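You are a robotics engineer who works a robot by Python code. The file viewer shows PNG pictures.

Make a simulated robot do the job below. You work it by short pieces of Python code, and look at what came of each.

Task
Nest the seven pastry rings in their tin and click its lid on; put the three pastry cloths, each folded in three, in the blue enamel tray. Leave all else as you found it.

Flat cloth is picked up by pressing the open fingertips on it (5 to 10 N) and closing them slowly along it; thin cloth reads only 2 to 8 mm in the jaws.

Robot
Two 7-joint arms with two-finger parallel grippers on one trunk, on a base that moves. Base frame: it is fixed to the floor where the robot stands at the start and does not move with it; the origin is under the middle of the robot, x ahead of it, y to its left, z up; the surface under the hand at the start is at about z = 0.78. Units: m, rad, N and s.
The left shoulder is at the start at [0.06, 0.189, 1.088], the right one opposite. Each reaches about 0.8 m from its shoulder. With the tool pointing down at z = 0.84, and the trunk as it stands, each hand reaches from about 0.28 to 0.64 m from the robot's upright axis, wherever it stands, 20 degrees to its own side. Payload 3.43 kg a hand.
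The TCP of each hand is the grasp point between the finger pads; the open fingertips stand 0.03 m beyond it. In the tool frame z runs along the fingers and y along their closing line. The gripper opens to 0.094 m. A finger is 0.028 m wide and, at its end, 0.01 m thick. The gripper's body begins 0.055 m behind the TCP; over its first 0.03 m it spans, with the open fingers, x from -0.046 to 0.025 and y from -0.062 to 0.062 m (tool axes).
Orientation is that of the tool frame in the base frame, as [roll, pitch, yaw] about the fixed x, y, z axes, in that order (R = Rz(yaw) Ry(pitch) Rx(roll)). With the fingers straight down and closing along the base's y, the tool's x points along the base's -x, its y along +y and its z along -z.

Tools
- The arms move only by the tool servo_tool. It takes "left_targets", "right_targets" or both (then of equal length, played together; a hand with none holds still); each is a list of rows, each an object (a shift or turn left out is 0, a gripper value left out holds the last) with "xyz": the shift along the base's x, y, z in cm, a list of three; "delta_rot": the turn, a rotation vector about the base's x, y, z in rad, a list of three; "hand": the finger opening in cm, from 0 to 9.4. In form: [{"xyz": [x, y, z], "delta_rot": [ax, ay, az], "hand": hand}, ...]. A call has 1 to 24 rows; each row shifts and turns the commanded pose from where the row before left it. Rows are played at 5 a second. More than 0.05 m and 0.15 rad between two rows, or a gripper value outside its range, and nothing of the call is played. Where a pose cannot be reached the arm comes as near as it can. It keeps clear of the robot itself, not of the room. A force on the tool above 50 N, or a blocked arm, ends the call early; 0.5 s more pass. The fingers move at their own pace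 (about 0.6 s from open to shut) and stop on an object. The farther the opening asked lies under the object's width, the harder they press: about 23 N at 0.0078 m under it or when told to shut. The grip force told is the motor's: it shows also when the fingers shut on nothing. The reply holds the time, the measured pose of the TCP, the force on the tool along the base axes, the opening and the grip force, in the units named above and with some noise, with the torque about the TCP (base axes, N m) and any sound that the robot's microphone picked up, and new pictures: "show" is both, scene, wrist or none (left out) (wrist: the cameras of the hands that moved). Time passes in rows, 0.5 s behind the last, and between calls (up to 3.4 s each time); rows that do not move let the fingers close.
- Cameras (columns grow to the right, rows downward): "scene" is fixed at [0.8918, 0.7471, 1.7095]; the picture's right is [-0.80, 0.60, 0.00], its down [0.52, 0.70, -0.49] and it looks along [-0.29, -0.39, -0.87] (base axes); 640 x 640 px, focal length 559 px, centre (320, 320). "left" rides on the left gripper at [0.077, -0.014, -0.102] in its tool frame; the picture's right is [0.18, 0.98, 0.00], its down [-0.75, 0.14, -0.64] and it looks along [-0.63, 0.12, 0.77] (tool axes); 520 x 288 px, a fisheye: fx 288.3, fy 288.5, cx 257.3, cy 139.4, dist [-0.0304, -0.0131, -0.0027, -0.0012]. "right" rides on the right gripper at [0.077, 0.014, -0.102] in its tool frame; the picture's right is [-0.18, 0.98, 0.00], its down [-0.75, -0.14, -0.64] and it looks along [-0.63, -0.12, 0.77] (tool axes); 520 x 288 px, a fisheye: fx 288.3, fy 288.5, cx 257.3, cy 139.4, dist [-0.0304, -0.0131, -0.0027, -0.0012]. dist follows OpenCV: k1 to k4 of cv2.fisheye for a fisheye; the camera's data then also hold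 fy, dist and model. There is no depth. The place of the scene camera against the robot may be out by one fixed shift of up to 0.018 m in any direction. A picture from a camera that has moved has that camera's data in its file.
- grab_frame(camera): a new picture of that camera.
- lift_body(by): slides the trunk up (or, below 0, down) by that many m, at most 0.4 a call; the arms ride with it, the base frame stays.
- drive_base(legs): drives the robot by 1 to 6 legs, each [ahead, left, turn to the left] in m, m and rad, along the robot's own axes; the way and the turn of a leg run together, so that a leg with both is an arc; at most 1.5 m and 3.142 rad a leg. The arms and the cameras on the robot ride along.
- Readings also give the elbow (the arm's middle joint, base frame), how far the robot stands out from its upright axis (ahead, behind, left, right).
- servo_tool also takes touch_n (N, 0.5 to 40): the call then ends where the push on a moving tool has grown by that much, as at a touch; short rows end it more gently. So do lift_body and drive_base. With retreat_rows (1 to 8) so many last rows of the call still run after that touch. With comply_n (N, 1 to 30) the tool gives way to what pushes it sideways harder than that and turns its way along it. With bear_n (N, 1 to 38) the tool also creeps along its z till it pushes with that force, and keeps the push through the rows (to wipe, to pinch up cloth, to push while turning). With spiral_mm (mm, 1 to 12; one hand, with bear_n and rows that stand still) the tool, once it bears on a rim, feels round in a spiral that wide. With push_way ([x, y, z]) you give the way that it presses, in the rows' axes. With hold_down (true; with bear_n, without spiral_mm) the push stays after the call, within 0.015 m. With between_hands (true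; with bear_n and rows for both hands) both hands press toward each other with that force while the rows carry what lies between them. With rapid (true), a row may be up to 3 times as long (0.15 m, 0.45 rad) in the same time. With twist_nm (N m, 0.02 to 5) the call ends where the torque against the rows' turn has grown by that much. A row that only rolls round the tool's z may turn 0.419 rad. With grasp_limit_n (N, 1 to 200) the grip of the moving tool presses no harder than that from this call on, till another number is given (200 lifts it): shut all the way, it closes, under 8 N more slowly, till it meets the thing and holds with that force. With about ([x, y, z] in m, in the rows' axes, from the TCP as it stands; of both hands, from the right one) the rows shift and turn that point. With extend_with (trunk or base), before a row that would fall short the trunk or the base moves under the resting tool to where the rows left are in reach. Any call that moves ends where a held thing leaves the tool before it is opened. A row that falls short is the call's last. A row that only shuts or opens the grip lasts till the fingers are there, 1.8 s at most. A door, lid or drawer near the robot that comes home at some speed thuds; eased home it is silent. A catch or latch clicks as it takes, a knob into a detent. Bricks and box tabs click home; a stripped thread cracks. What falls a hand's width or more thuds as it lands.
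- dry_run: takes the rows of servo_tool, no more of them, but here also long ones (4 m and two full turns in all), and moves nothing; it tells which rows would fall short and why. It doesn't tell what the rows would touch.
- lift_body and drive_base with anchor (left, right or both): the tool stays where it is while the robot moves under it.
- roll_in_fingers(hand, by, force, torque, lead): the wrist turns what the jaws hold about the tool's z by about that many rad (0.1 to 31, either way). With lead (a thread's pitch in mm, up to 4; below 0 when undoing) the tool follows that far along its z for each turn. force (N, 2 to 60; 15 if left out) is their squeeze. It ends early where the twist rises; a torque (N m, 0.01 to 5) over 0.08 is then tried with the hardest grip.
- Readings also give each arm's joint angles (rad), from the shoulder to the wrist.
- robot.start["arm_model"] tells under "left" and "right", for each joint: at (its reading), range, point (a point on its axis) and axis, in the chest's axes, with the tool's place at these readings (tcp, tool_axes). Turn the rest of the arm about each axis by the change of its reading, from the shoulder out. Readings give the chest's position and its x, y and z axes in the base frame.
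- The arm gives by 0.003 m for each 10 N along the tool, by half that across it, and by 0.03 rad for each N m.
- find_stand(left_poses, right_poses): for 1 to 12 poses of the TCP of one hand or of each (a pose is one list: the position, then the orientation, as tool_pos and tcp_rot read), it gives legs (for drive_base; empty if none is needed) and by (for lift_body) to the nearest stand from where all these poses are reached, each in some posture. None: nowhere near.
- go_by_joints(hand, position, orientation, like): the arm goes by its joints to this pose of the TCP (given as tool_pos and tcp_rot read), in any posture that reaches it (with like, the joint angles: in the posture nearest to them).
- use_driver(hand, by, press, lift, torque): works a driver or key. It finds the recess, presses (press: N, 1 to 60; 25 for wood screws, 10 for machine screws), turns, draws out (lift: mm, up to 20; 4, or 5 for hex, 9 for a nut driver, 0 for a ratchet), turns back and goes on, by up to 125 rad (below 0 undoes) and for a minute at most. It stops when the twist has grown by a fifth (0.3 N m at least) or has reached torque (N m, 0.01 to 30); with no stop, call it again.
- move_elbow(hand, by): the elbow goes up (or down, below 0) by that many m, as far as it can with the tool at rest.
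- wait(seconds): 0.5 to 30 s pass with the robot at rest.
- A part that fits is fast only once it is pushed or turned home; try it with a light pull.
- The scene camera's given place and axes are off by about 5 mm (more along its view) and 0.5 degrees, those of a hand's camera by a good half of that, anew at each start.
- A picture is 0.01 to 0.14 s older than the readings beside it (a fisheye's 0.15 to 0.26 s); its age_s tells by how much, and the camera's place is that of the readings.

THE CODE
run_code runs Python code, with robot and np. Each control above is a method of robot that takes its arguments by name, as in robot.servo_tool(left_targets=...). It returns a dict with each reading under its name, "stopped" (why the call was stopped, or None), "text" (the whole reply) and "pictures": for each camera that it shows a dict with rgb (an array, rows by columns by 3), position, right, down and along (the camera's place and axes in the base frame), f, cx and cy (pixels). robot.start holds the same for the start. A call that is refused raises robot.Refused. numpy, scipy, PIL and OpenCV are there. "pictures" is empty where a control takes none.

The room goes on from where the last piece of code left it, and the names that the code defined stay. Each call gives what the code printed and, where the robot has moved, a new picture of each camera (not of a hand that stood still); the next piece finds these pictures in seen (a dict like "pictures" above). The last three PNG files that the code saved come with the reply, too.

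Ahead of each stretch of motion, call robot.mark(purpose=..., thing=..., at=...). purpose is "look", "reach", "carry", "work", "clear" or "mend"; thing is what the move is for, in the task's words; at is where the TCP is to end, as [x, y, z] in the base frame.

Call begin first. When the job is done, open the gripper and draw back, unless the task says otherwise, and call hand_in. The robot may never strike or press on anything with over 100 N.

Request:
begin()

```text
The code runs in /workdir/runs/start0.
clock: 0.0
left_tool_pos: [0.1768, 0.5261, 0.9164]
left_tcp_rot: [3.14, 0.002, -3.133]
left_ft_force: [0.0, 0.0, 0.0]
left_torque: [0.0, 0.0, 0.0]
left_width: 0.0939
left_grasp_force: 0.2
left_joint angles: [1.237, 0.302, 0.442, 1.831, 0.002, 0.562, -1.23]
left_elbow: [0.1189, 0.3588, 1.3319]
right_tool_pos: [0.3459, 0.0313, 0.9766]
right_tcp_rot: [3.137, -0.005, 3.14]
right_ft_force: [0.0, 0.0, 0.0]
right_torque: [0.0, 0.0, 0.0]
right_width: 0.0939
right_grasp_force: 0.0
right_joint angles: [-0.649, 0.251, 0.295, 1.857, 0.012, 0.738, 0.641]
right_elbow: [0.181, -0.0973, 1.3591]
trunk travel left (down, up): [-0.66, 0.33]
robot x, y, heading: [-0.0021, -0.0017, -0.003]
stands out: [0.4, 0.23, 0.59, 0.28]
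chest position: [0.0007, 0.0018, 1.0871]
chest axes: [[1.0, 0.0, -0.0006], [0.0, 1.0, -0.0016], [0.0006, 0.0016, 1.0]]
at 0 s; pictures: scene, right, left
```

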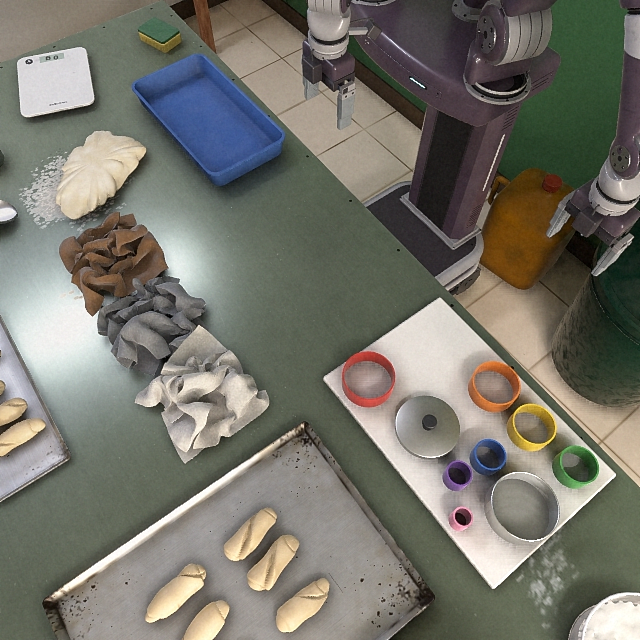

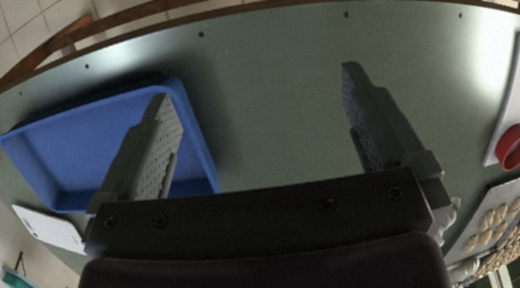

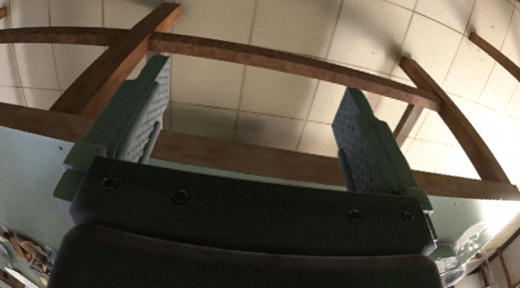

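```python
import numpy as np, cv2, json
from PIL import Image
print(robot.start.keys())
for k,v in robot.start.items():
    if k not in('pictures','text'): print(k, v)
for c,p in robot.start['pictures'].items():
    print(c,{k:v for k,v in p.items() if k!='rgb'})
S=robot.start['pictures']['scene']
im=Image.fromarray(S['rgb'])
im.resize((1600,1600),Image.LANCZOS).save('s0.png')
im.crop((310,290,630,610)).resize((1280,1280),Image.LANCZOS).save('s1.png')
im.crop((30,180,330,480)).resize((1200,1200),Image.LANCZOS).save('s2.png')
```

```text
dict_keys(['stopped', 'text', 'clock', 'left_tool_pos', 'left_tcp_rot', 'left_ft_force', 'left_torque', 'left_width', 'left_grasp_force', 'left_joint angles', 'left_elbow', 'right_tool_pos', 'right_tcp_rot', 'right_ft_force', 'right_torque', 'right_width', 'right_grasp_force', 'right_joint angles', 'right_elbow', 'trunk travel left (down, up)', 'robot x, y, heading', 'stands out', 'chest position', 'chest axes', 'pictures', 'arm_model'])
stopped None
clock 0.0
left_tool_pos [0.1768, 0.5261, 0.9164]
left_tcp_rot [3.14, 0.002, -3.133]
left_ft_force [0.0, 0.0, 0.0]
left_torque [0.0, 0.0, 0.0]
left_width 0.0939
left_grasp_force 0.2
left_joint angles [1.237, 0.302, 0.442, 1.831, 0.002, 0.562, -1.23]
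left_elbow [0.1189, 0.3588, 1.3319]
right_tool_pos [0.3459, 0.0313, 0.9766]
right_tcp_rot [3.137, -0.005, 3.14]
right_ft_force [0.0, 0.0, 0.0]
right_torque [0.0, 0.0, 0.0]
right_width 0.0939
right_grasp_force 0.0
right_joint angles [-0.649, 0.251, 0.295, 1.857, 0.012, 0.738, 0.641]
right_elbow [0.181, -0.0973, 1.3591]
trunk travel left (down, up) [-0.66, 0.33]
robot x, y, heading [-0.0021, -0.0017, -0.003]
stands out [0.4, 0.23, 0.59, 0.28]
chest position [0.0007, 0.0018, 1.0871]
chest axes [[1.0, 0.0, -0.0006], [0.0, 1.0, -0.0016], [0.0006, 0.0016, 1.0]]
arm_model {'left': {'at': [1.23796, 0.30264, 0.44174, 1.83172, 0.00105, 0.56182, -1.22993], 'range': [[-2.25147, 2.25147], [-0.31416, 2.70526], [-0.45379, 1.65806], [0.03491, 2.56563], [-2.86234, 2.86234], [-2.00713, 0.95993], [-3.00197, 3.00197]], 'point': [[0.0594, 0.1873, -0.0993], [0.0593, 0.1871, 0.0007], [0.0747, 0.2316, 0.1524], [0.1181, 0.3572, 0.2459], [0.1429, 0.4288, 0.1915], [0.1752, 0.5222, 0.0364], [0.1753, 0.5226, -0.0336]], 'axis': [[-0.0006, -0.0016, 1.0], [-0.9451, 0.3267, -0.0001], [-0.9451, 0.3267, -0.0001], [-0.9451, 0.3267, -0.0001], [-0.1756, -0.5079, 0.8433], [-0.9454, 0.3259, -0.0006], [-0.0024, -0.005, 1.0]], 'slides': [False, False, False, False, False, False, False], 'tcp': [0.1756, 0.5233, -0.1686], 'tool_axes': [[-1.0, -0.0088, -0.0024], [-0.0088, 0.9999, 0.005], [0.0024, 0.005, -1.0]]}, 'right': {'at': [-0.64856, 0.2515, 0.29496, 1.85703, 0.01274, 0.7374, 0.64071], 'range': [[-2.25147, 2.25147], [-0.31416, 2.70526], [-0.45379, 1.65806], [0.03491, 2.56563], [-2.86234, 2.86234], [-2.00713, 0.95993], [-3.00197, 3.00197]], 'point': [[0.0594, -0.1904, -0.0999], [0.0593, -0.1905, 0.0001], [0.0907, -0.1669, 0.154], [0.18, -0.0994, 0.2718], [0.2469, -0.0486, 0.2312], [0.3456, 0.0264, 0.0953], [0.3453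, 0.027, 0.0253]], 'axis': [[0.0006, 0.0016, -1.0], [-0.6041, 0.7969, 0.0009], [-0.6041, 0.7969, 0.0009], [-0.6041, 0.7969, 0.0009], [0.5368, 0.4076, -0.7387], [-0.5965, 0.8025, 0.0094], [-0.0039, 0.0088, -1.0]], 'slides': [False, False, False, False, False, False, False], 'tcp': [0.3448, 0.0282, -0.1097], 'tool_axes': [[-1.0, 0.0016, 0.0039], [0.0016, 1.0, 0.0088], [-0.0039, 0.0088, -1.0]]}}
scene {'position': array([0.8918, 0.7471, 1.7095]), 'right': array([-0.8013,  0.5982,  0.    ]), 'down': array([ 0.521 ,  0.6979, -0.4915]), 'along': array([-0.294 , -0.3938, -0.8709]), 'f': 558.6, 'cx': 320.0, 'cy': 320.0, 'age_s': 0.107}
right {'position': array([0.2685, 0.0455, 1.0782]), 'right': array([0.186 , 0.9825, 0.0033]), 'down': array([ 0.7569, -0.1454,  0.6372]), 'along': array([ 0.6265, -0.116 , -0.7707]), 'f': 288.3, 'cx': 257.3, 'cy': 139.4, 'fy': 288.5, 'dist': array([-0.0304, -0.0131, -0.0027, -0.0012]), 'model': 'fisheye', 'age_s': 0.213}
left {'position': array([0.1004, 0.5108, 1.0176]), 'right': array([-1.926e-01,  9.812e-01,  8.000e-04]), 'down': array([0.752 , 0.147 , 0.6425]), 'along': array([ 0.6304,  0.1243, -0.7663]), 'f': 288.3, 'cx': 257.3, 'cy': 139.4, 'fy': 288.5, 'dist': array([-0.0304, -0.0131, -0.0027, -0.0012]), 'model': 'fisheye', 'age_s': 0.194}
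at 0 s; pictures: s0.png, s1.png, s2.png
```

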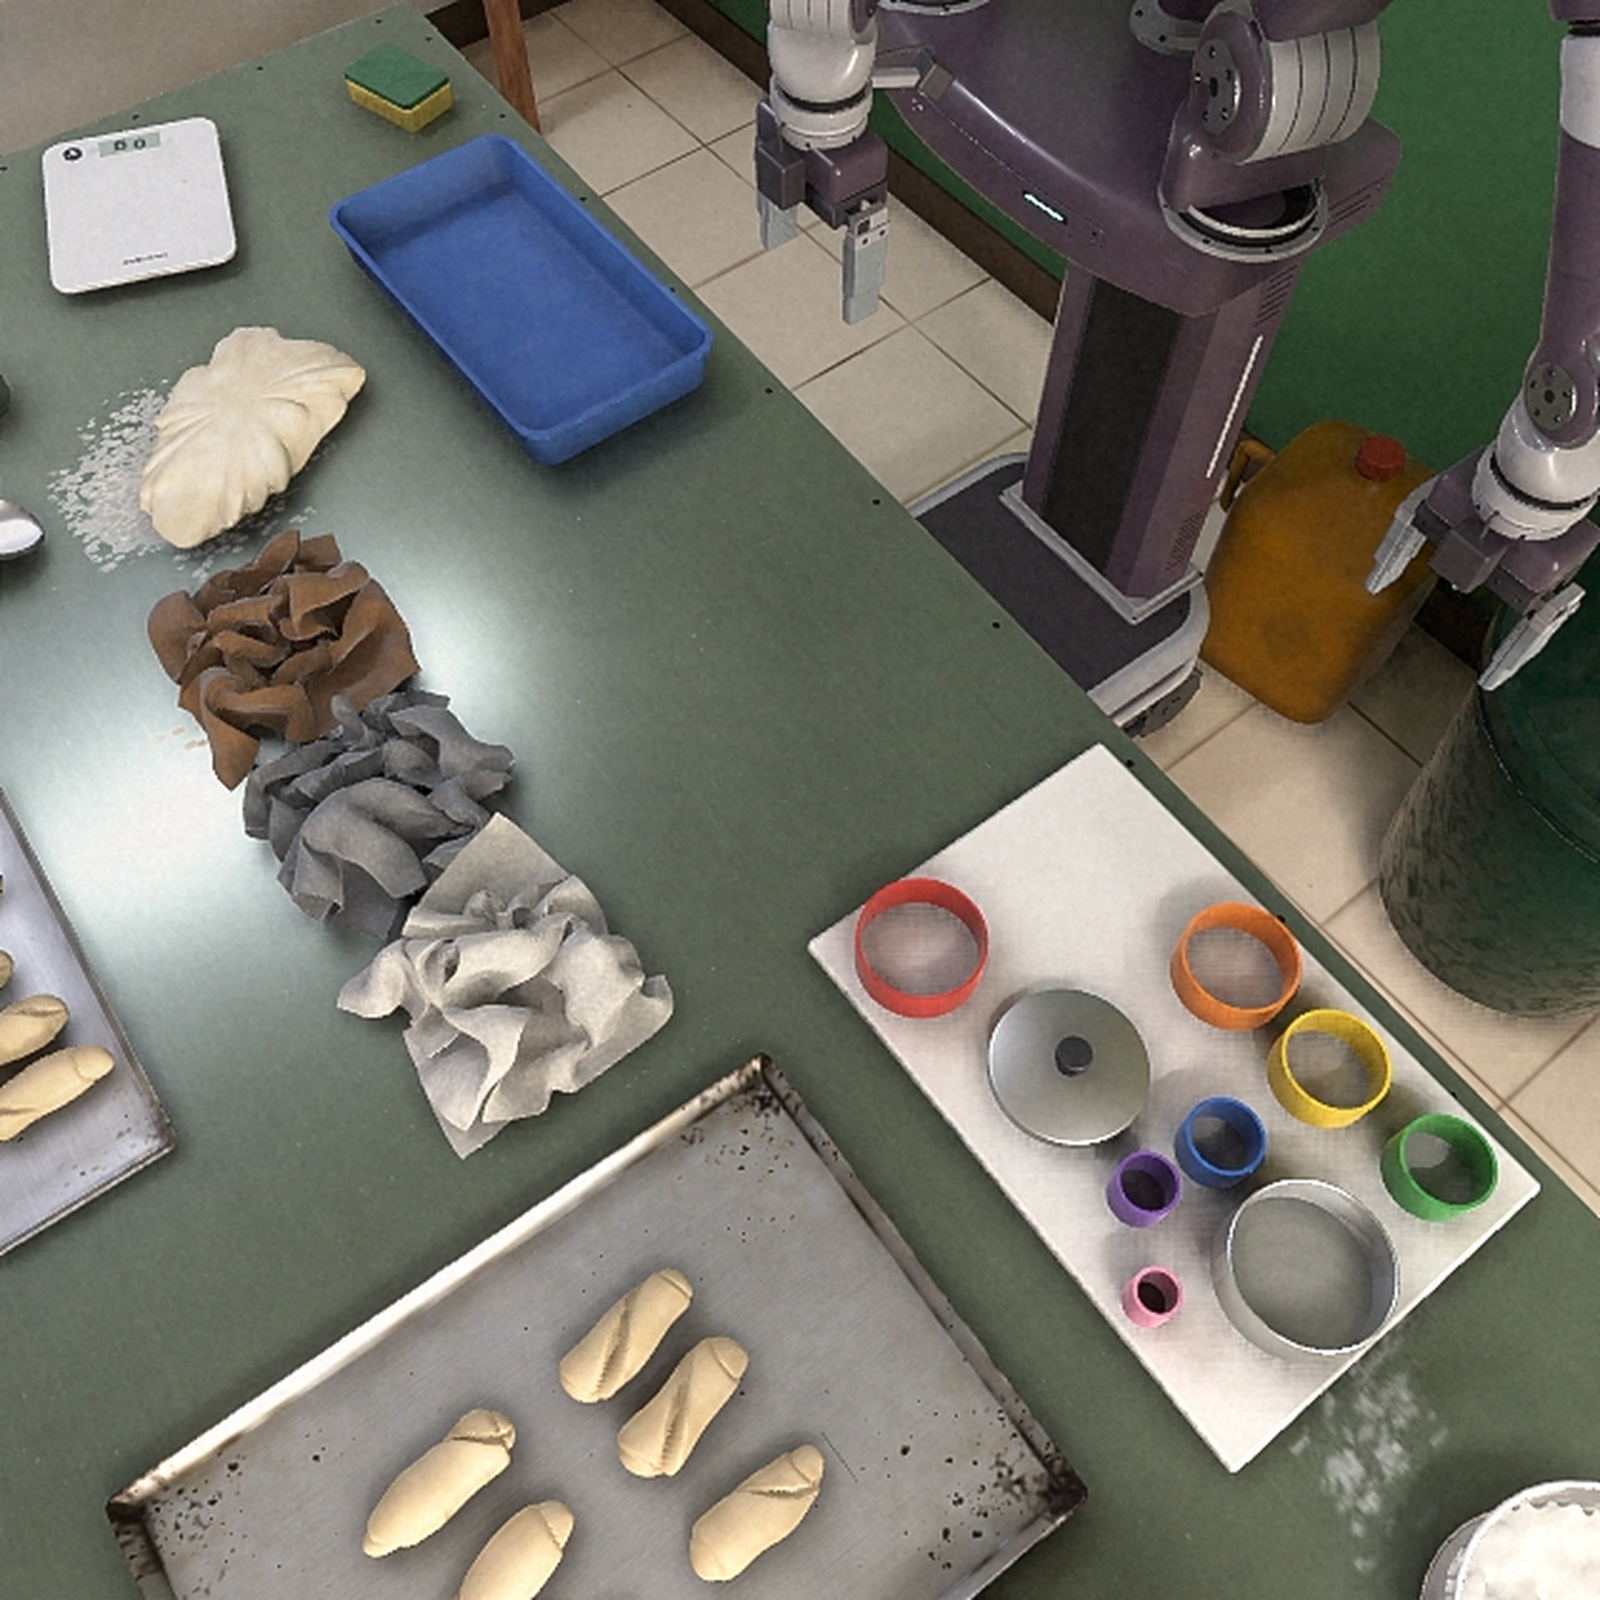

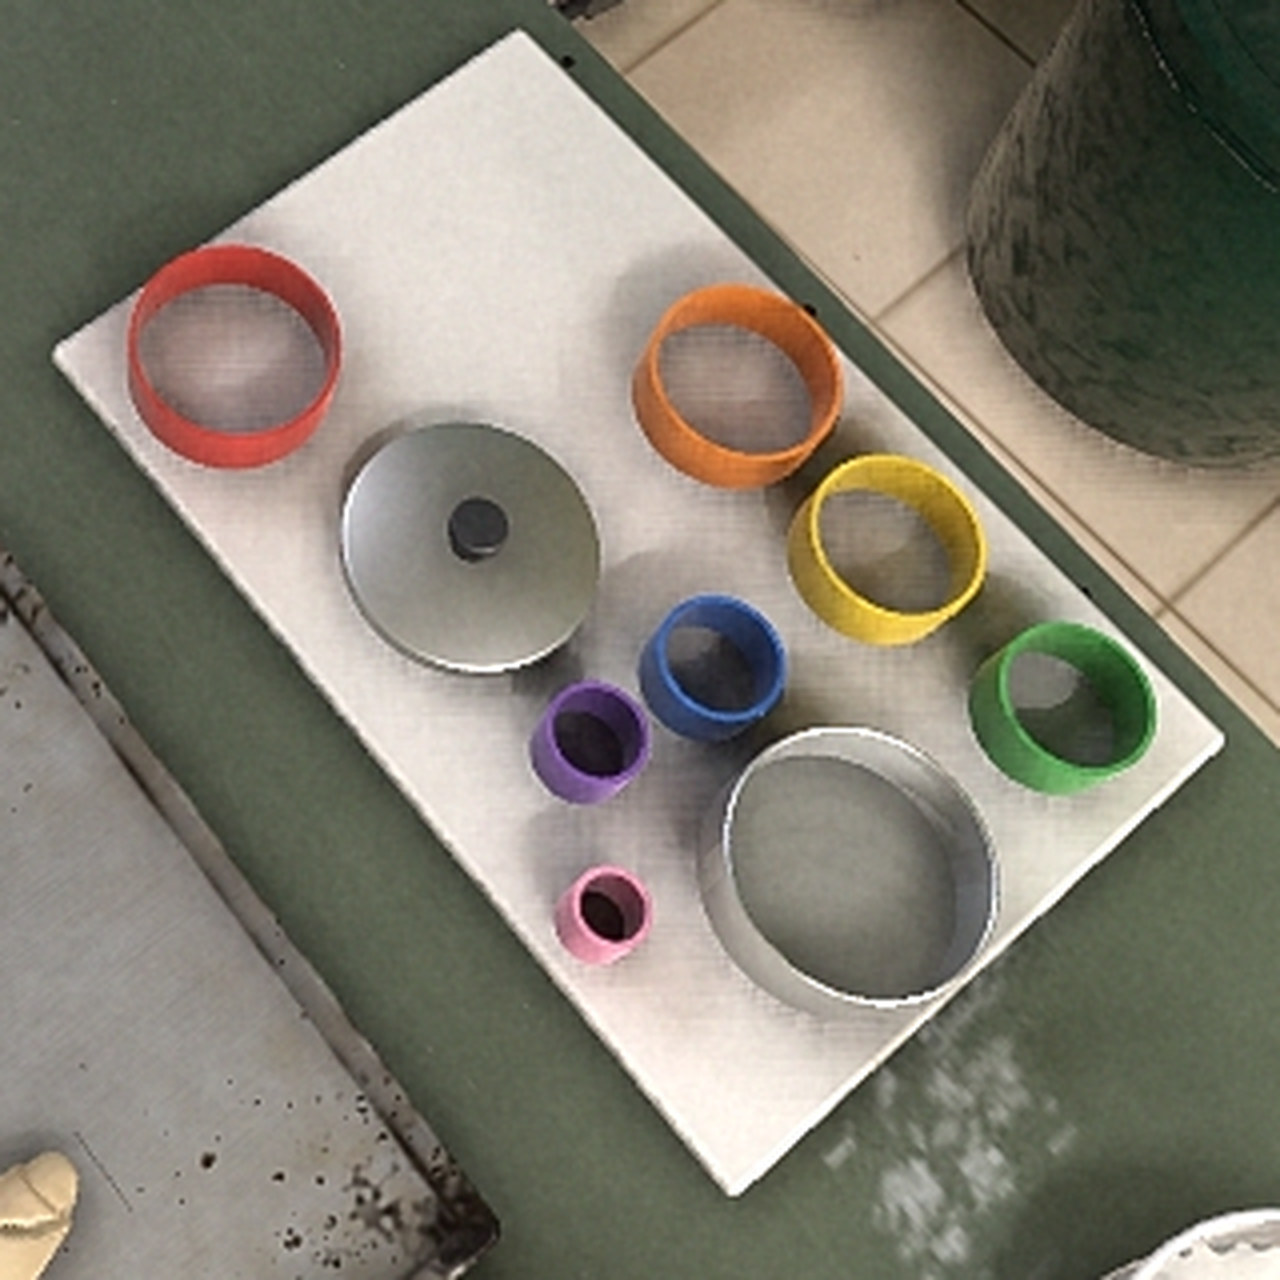

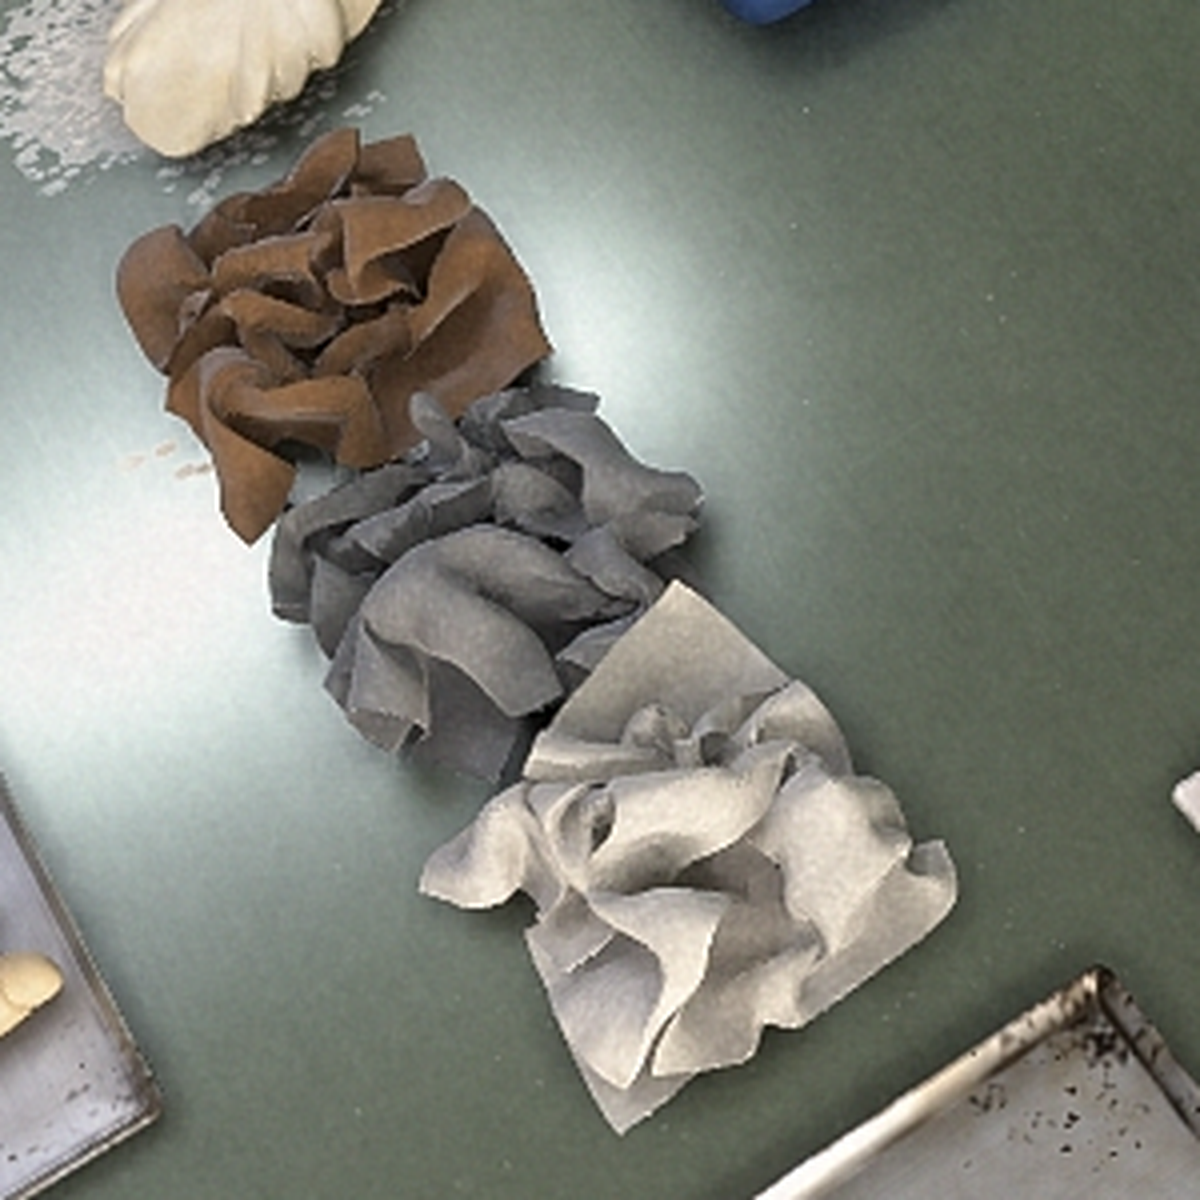

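```python
from scipy.spatial.transform import Rotation as Rot
from scipy.optimize import least_squares
def ray(cam,u,v):
    if cam.get('model')=='fisheye':
        K=np.array([[cam['f'],0,cam['cx']],[0,cam['fy'],cam['cy']],[0,0,1.]])
        xd=(u-cam['cx'])/cam['f']; yd=(v-cam['cy'])/cam['fy']
        td=np.hypot(xd,yd); k=cam['dist']; t=td
        for _ in range(20):
            t=t-(t*(1+k[0]*t**2+k[1]*t**4+k[2]*t**6+k[3]*t**8)-td)/(1+3*k[0]*t**2+5*k[1]*t**4+7*k[2]*t**6+9*k[3]*t**8)
        s=np.sin(t)/td if td>1e-9 else 1
        d=np.array([xd*s,yd*s,np.cos(t)])
    else:
        d=np.array([(u-cam['cx'])/cam['f'],(v-cam['cy'])/cam['f'],1.])
    w=d[0]*np.array(cam['right'])+d[1]*np.array(cam['down'])+d[2]*np.array(cam['along'])
    return w/np.linalg.norm(w)
def unproj(cam,u,v,z):
    w=ray(cam,u,v); p=np.array(cam['position']); return p+w*(z-p[2])/w[2]
def proj(cam,P):
    P=np.asarray(P,float); d=P-np.array(cam['position'])
    x=d@np.array(cam['right']); y=d@np.array(cam['down']); z=d@np.array(cam['along'])
    if cam.get('model')=='fisheye':
        r=np.hypot(x,y); t=np.arctan2(r,z); k=cam['dist']
        td=t*(1+k[0]*t**2+k[1]*t**4+k[2]*t**6+k[3]*t**8)
        td=np.where(t>1.45,5,td)
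        s=td/np.maximum(r,1e-12)
        return np.stack([cam['cx']+cam['f']*x*s,cam['cy']+cam['fy']*y*s],-1)
    return np.stack([cam['cx']+cam['f']*x/z,cam['cy']+cam['f']*y/z],-1)
def ortho(cam,x0,x1,y0,y1,z=0.78,ppm=1200,grid=0.05,name=None,pts=None):
    # image up = +x, image left = +y
    H=int((x1-x0)*ppm); W=int((y1-y0)*ppm)
    X=x1-(np.arange(H)+.5)/ppm; Y=y1-(np.arange(W)+.5)/ppm
    P=np.stack([np.repeat(X[:,None],W,1),np.repeat(Y[None],H,0),np.full((H,W),z)],-1)
    uv=proj(cam,P).astype(np.float32)
    o=cv2.remap(np.ascontiguousarray(cam['rgb']),uv[...,0],uv[...,1],cv2.INTER_CUBIC)
    if grid:
        ov=o.copy()
        for x in np.arange(np.ceil(x0/grid)*grid,x1,grid):
            r=int((x1-x)*ppm); cv2.line(ov,(0,r),(W,r),(255,255,0),1)
        for y in np.arange(np.ceil(y0/grid)*grid,y1,grid):
            c=int((y1-y)*ppm); cv2.line(ov,(c,0),(c,H),(255,255,0),1)
        o=cv2.addWeighted(o,.72,ov,.28,0)
        for x in np.arange(np.ceil(x0/grid)*grid,x1,grid):
            cv2.putText(o,'%.2f'%x,(2,int((x1-x)*ppm)-2),0,0.45,(255,255,0),1,cv2.LINE_AA)
        for y in np.arange(np.ceil(y0/grid)*grid,y1,grid):
            cv2.putText(o,'%.2f'%y,(int((y1-y)*ppm)+2,14),0,0.45,(255,255,0),1,cv2.LINE_AA)
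    if pts is not None:
        for p in pts: cv2.drawMarker(o,(int((y1-p[1])*ppm),int((x1-p[0])*ppm)),(255,0,0),cv2.MARKER_CROSS,12,1)
    if name: Image.fromarray(o).save(name)
    return o
def avg(camname,n=6):
    ps=[robot.grab_frame(camera=camname) for _ in range(n)]
    ps=[p['pictures'][camname] for p in ps]
    c=dict(ps[-1]); c['rgb']=np.clip(np.mean([p['rgb'].astype(float) for p in ps],0)+.5,0,255).astype(np.uint8); return c
S0=avg('scene',8)
ortho(S0,0.1,1.15,-0.65,0.95,ppm=1000,name='o0.png')
Image.fromarray(S0['rgb']).crop((310,290,630,610)).resize((1280,1280),Image.BICUBIC).save('s1.png')
r=robot.grab_frame(camera='scene'); print(r['text'])
```

```text
taken
at 0 s; pictures: o0.png, s1.png
```

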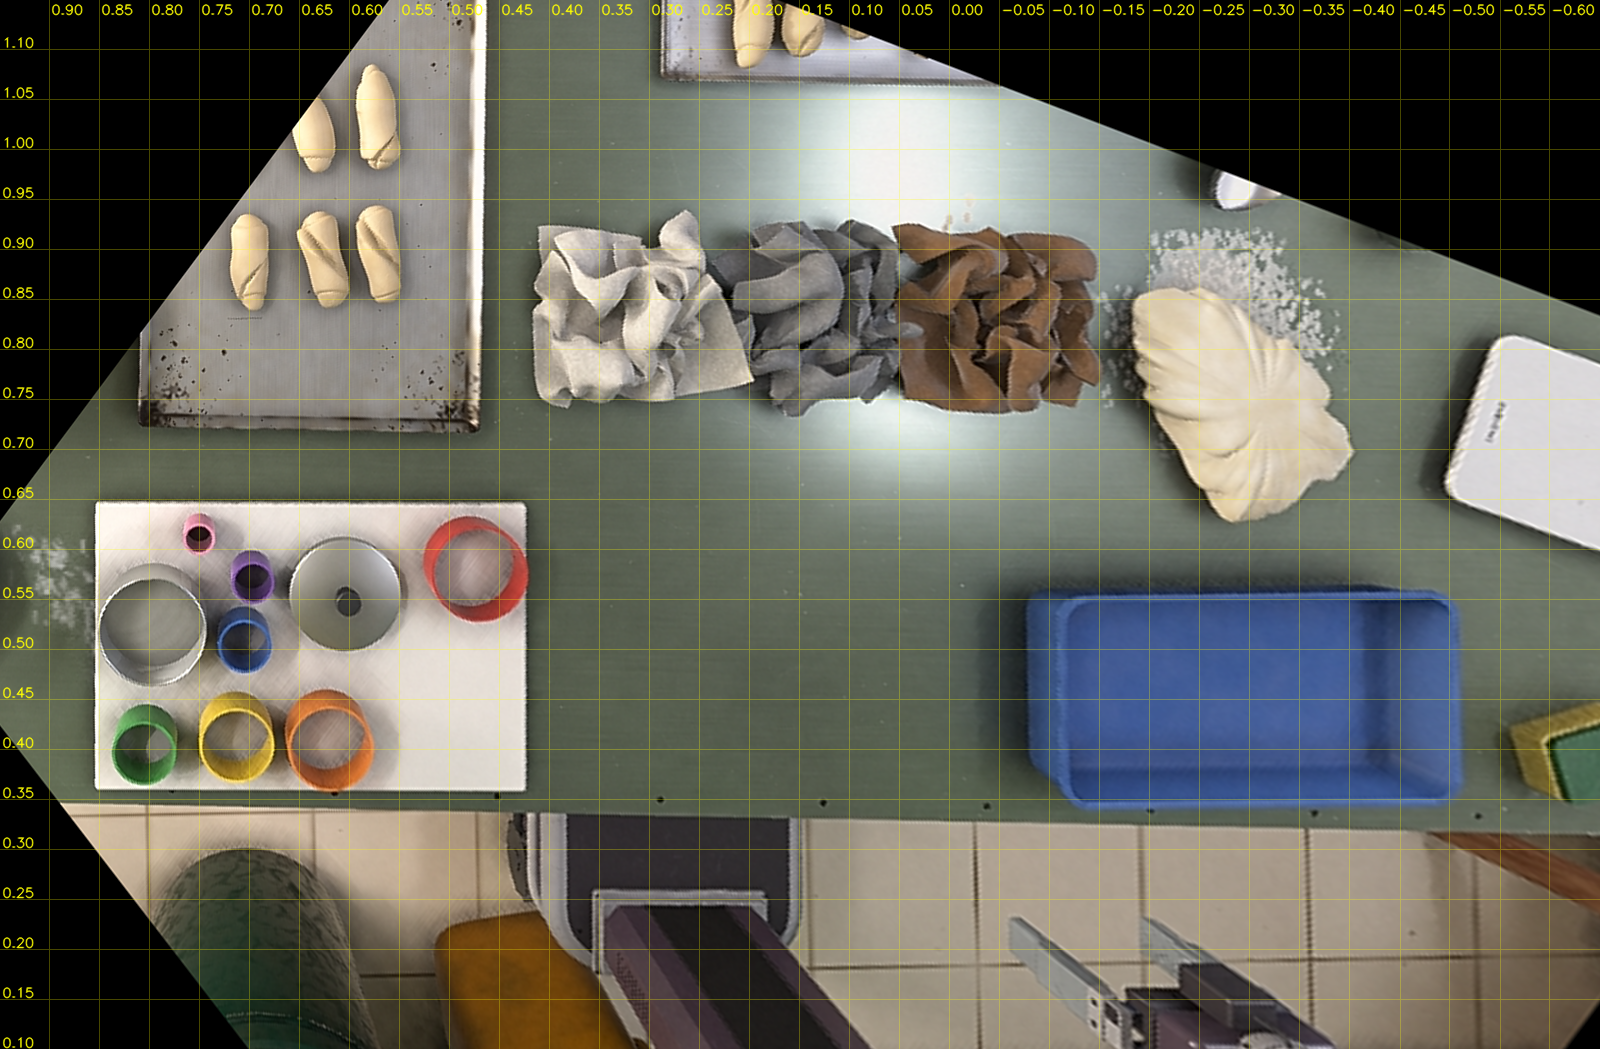

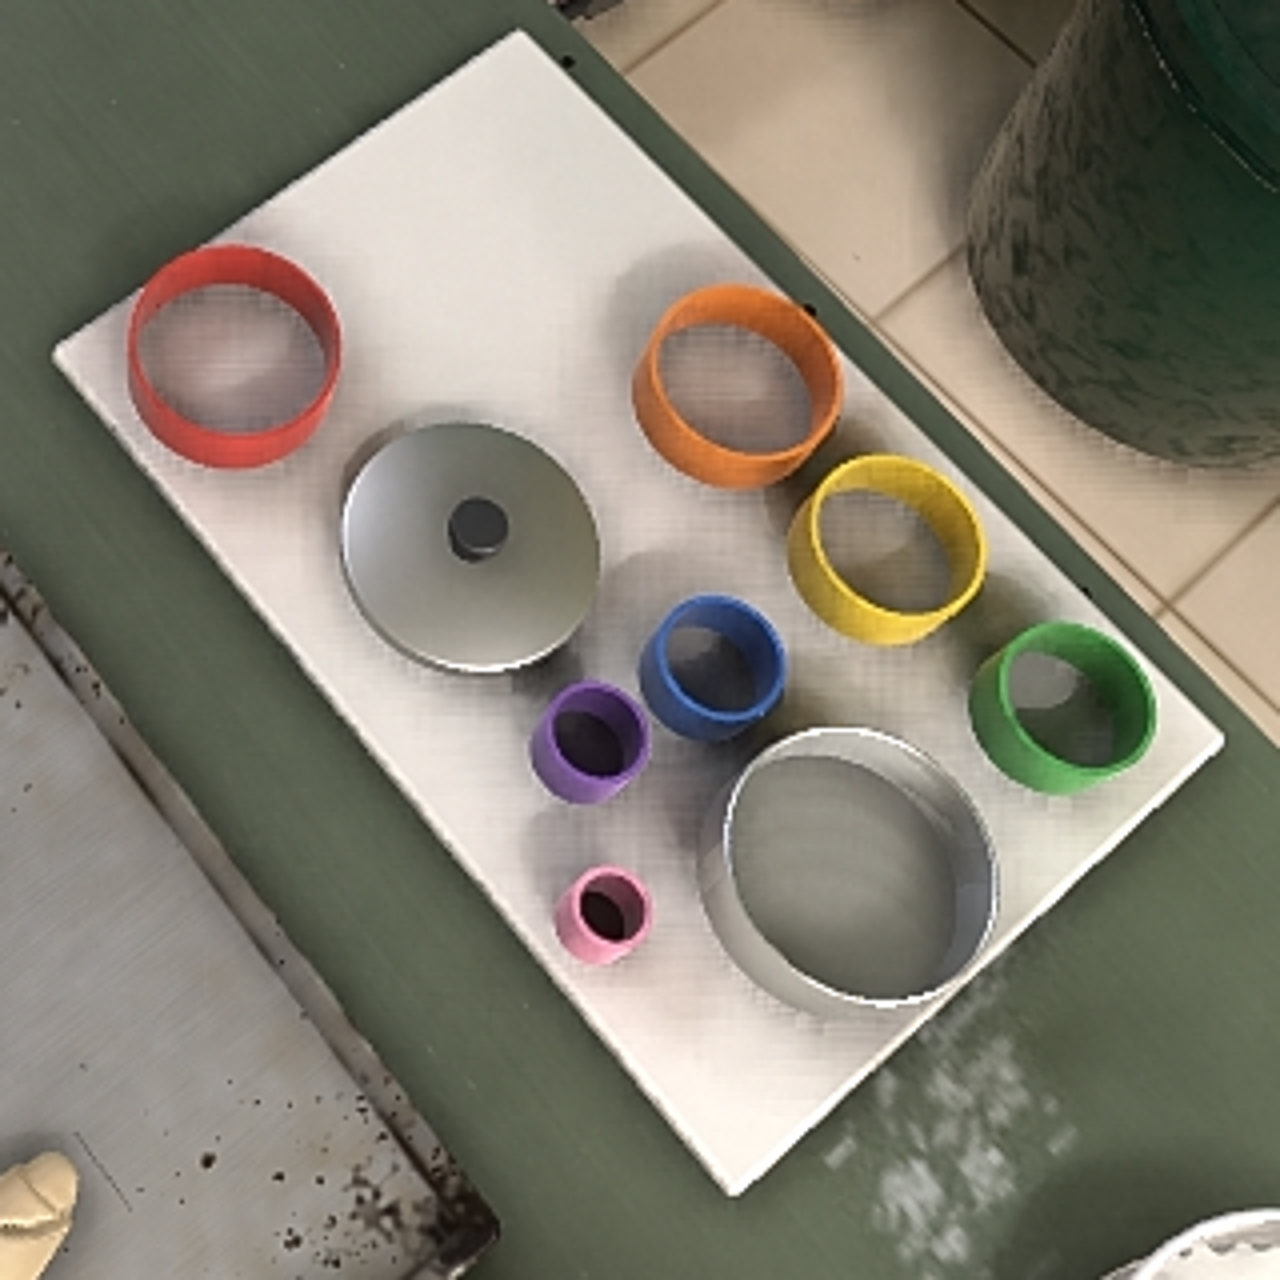

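```python
L0=avg('left',6); R0=avg('right',6)
ortho(S0,-0.9,0.5,-1.0,1.1,z=0.0,ppm=600,grid=0.1,name='o1.png')
ortho(L0,0.1,1.6,-1.0,1.6,z=0.0,ppm=500,grid=0.1,name='o2.png')
im=Image.new('RGB',(1300,1440)); im.paste(Image.fromarray(L0['rgb']).resize((1300,720),Image.BICUBIC),(0,0)); im.paste(Image.fromarray(R0['rgb']).resize((1300,720),Image.BICUBIC),(0,720)); im.save('w.png')
for uv in [(523,288),(485,266),(560,375),(600,405),(553,345),(460,290),(483,250),(410,183)]:
    print(uv,unproj(S0,*uv,0).round(3),unproj(S0,*uv,0.2).round(3))
```

```text
(523, 288) [-0.356  0.308  0.   ] [-0.21  0.36  0.2 ]
(485, 266) [-0.315  0.156  0.   ] [-0.173  0.225  0.2  ]
(560, 375) [-0.2    0.621  0.   ] [-0.072  0.635  0.2  ]
(600, 405) [-0.222  0.769  0.   ] [-0.092  0.767  0.2  ]
(553, 345) [-0.266  0.531  0.   ] [-0.131  0.556  0.2  ]
(460, 290) [-0.167  0.178  0.   ] [-0.043  0.244  0.2  ]
(483, 250) [-0.361  0.099  0.   ] [-0.214  0.175  0.2  ]
(410, 183) [-0.363 -0.32   0.   ] [-0.216 -0.196  0.2  ]
at 0 s; pictures: o1.png, o2.png, w.png
```

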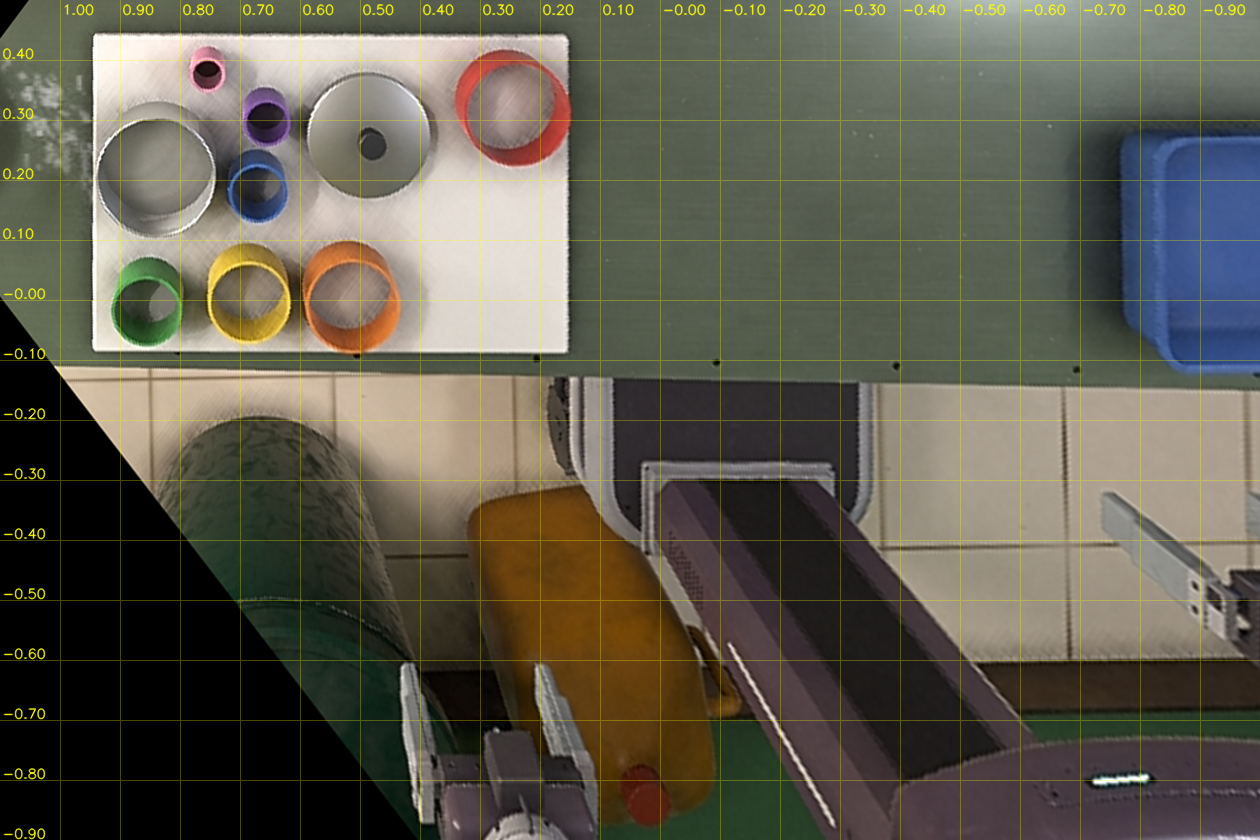

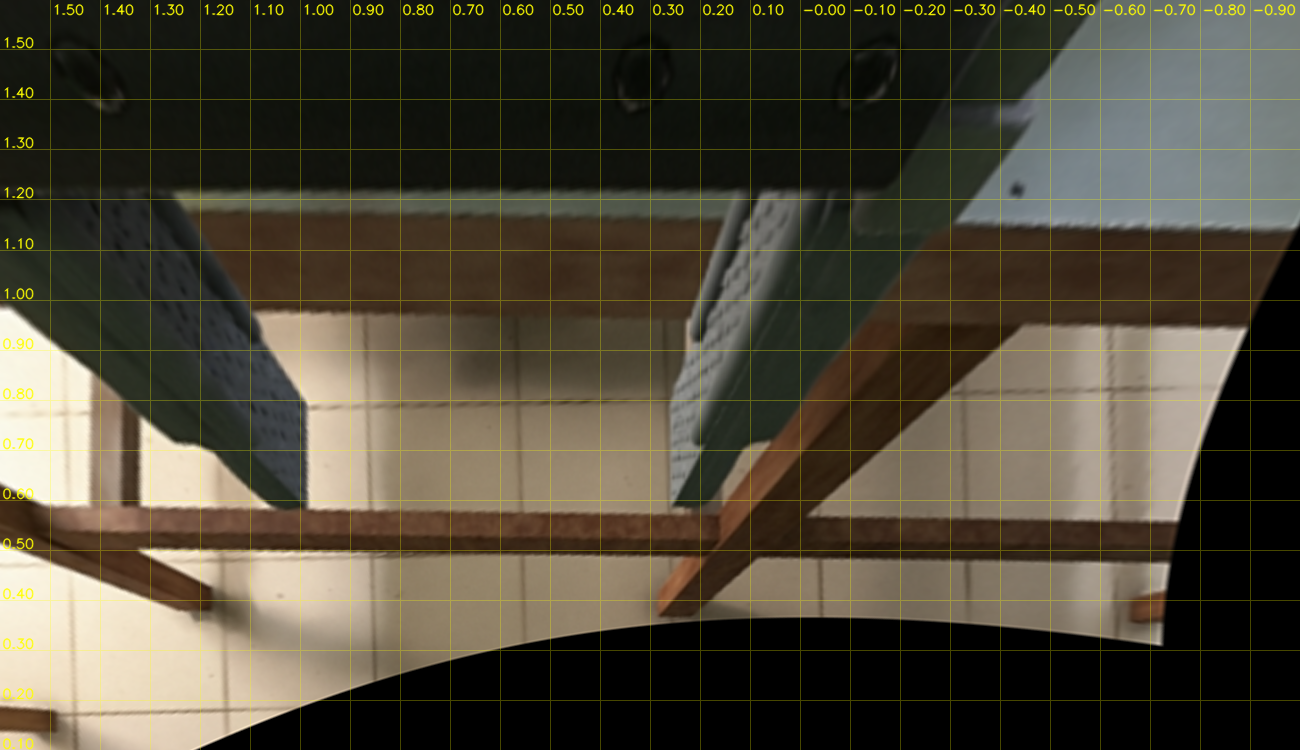

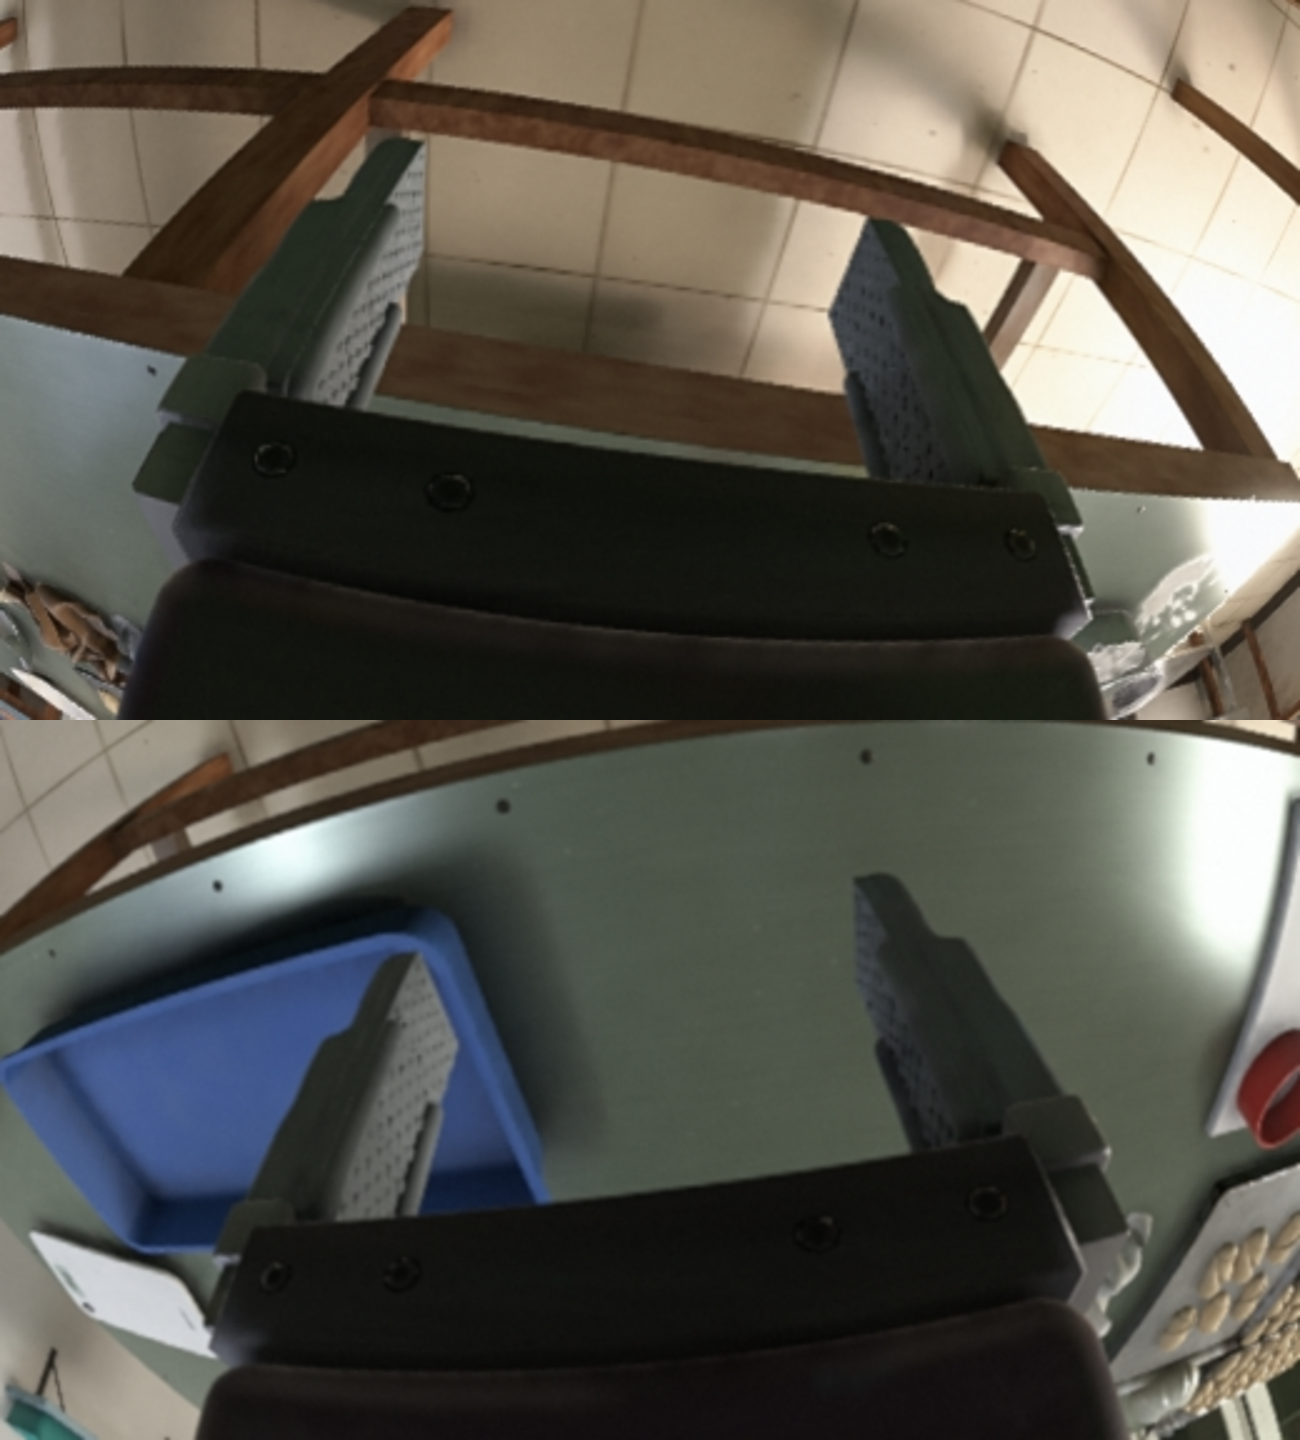

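```python
from scipy import ndimage as ndi
def rays(cam):
    H,W=cam['rgb'].shape[:2]
    u,v=np.meshgrid(np.arange(W)+0.0,np.arange(H)+0.0)
    if cam.get('model')=='fisheye':
        xd=(u-cam['cx'])/cam['f']; yd=(v-cam['cy'])/cam['fy']; td=np.hypot(xd,yd); k=cam['dist']; t=td.copy()
        for _ in range(15):
            t=t-(t*(1+k[0]*t**2+k[1]*t**4+k[2]*t**6+k[3]*t**8)-td)/(1+3*k[0]*t**2+5*k[1]*t**4+7*k[2]*t**6+9*k[3]*t**8)
        s=np.sin(t)/np.maximum(td,1e-9); d=np.stack([xd*s,yd*s,np.cos(t)],-1)
    else:
        d=np.stack([(u+.5-cam['cx'])/cam['f'],(v+.5-cam['cy'])/cam['f'],np.ones_like(u)],-1)
    return d@np.array([cam['right'],cam['down'],cam['along']])
def ring_sd(o,D,c,zb,zt,Ro,Ri):
    pt=o[:2]+D[...,:2]*((zt-o[2])/D[...,2:3])-c; pb=o[:2]+D[...,:2]*((zb-o[2])/D[...,2:3])-c
    e=pb-pt; t=np.clip(-(pt*e).sum(-1)/np.maximum((e*e).sum(-1),1e-12),0,1)
    dmin=np.linalg.norm(pt+t[...,None]*e,axis=-1); dmax=np.maximum(np.linalg.norm(pt,axis=-1),np.linalg.norm(pb,axis=-1))
    return np.minimum(Ro-dmin,dmax-Ri)
init={'red':(0.585,0.482,0.044),'orange':(0.42,0.626,0.039),'yellow':(0.422,0.714,0.034),'green':(0.415,0.802,0.029),'blue':(0.517,0.706,0.024),'purple':(0.58,0.70,0.019),'pink':(0.62,0.75,0.014)}
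DS=rays(S0); oS=np.array(S0['position'])
img=S0['rgb'].astype(float)
ZB=0.79
fits={}
vis=cv2.resize(S0['rgb'],None,fx=5,fy=5,interpolation=cv2.INTER_CUBIC)
for n,(x,y,R) in init.items():
    sd=ring_sd(oS,DS,np.array([x,y]),ZB,ZB+.035,R+.009,0)
    m=sd>0
    sd0=ring_sd(oS,DS,np.array([x,y]),ZB,ZB+.035,R,R-.003)
    ch=img/img.sum(-1,keepdims=True)
    col=np.median(ch[sd0>0.001],0); bg=np.median(ch[(sd0<-0.004)&m],0)
    a=np.clip(((ch-bg)@(col-bg))/((col-bg)@(col-bg)),0,1)
    a=np.clip((a-.15)/.6,0,1)
    def res(p):
        s=ring_sd(oS,DS[m],p[:2],ZB,ZB+p[2],p[3],p[3]-p[4]); return 1/(1+np.exp(-s/0.0005))-a[m]
    f=least_squares(res,[x,y,.035,R,.003],x_scale=.001,loss='soft_l1',f_scale=.2)
    fits[n]=f.x; print(n,(f.x*1000).round(1))
    th=np.linspace(0,2*np.pi,90)
    for rr,zz in((f.x[3],ZB),(f.x[3],ZB+f.x[2]),(f.x[3]-f.x[4],ZB+f.x[2])):
        uv=proj(S0,np.stack([f.x[0]+rr*np.cos(th),f.x[1]+rr*np.sin(th),zz+0*th],-1))
        for q in uv: cv2.circle(vis,(int(q[0]*5),int(q[1]*5)),1,(0,0,0),-1)
Image.fromarray(vis[330*5:560*5,330*5:610*5]).save('f.png')

AM=robot.start['arm_model']
def fk(side,q,full=False):
    m=AM[side]; R=np.eye(3); t=np.zeros(3); pts=[]
    for i in range(7):
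        a=np.array(m['axis'][i]); a=a/np.linalg.norm(a); p=np.array(m['point'][i])
        pts.append(R@p+t)
        Ri=Rot.from_rotvec(a*(q[i]-m['at'][i])).as_matrix()
        t=R@(p-Ri@p)+t; R=R@Ri
    P=R@np.array(m['tcp'])+t; T=R@np.array(m['tool_axes']).T
    return (P,T,pts) if full else (P,T)
for s in('left','right'):
    P,T=fk(s,robot.start[s+'_joint angles']); print(P+robot.start['chest position'],T.round(3), Rot.from_euler('xyz',robot.start[s+'_tcp_rot']).as_matrix().round(3))
```

```text
code4:29: RuntimeWarning: invalid value encountered in divide
  ch=img/img.sum(-1,keepdims=True)
red [590.7 484.7  35.2  45.4   2.7]
orange [423.4 626.6  32.6  41.1   4.2]
yellow [423.9 715.   22.5  38.3   8.7]
green [418.7 803.9  31.2  30.6   4.4]
blue [520.5 708.   31.5  25.5   5.1]
purple [581.4 700.1  31.5  20.5   7.5]
pink [623.9 751.9  33.3  15.3  16.4]
[0.17681426 0.5252249  0.918774  ] [[-1.    -0.009  0.003]
 [-0.009  1.     0.006]
 [-0.003  0.006 -1.   ]] [[-1.    -0.009  0.002]
 [-0.009  1.     0.002]
 [-0.002  0.002 -1.   ]]
[0.34541056 0.03000379 0.97757218] [[-1.     0.001 -0.004]
 [ 0.001  1.     0.008]
 [ 0.004  0.008 -1.   ]] [[-1.     0.002 -0.005]
 [ 0.002  1.     0.005]
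 [ 0.005  0.005 -1.   ]]
at 0 s; pictures: f.png
```

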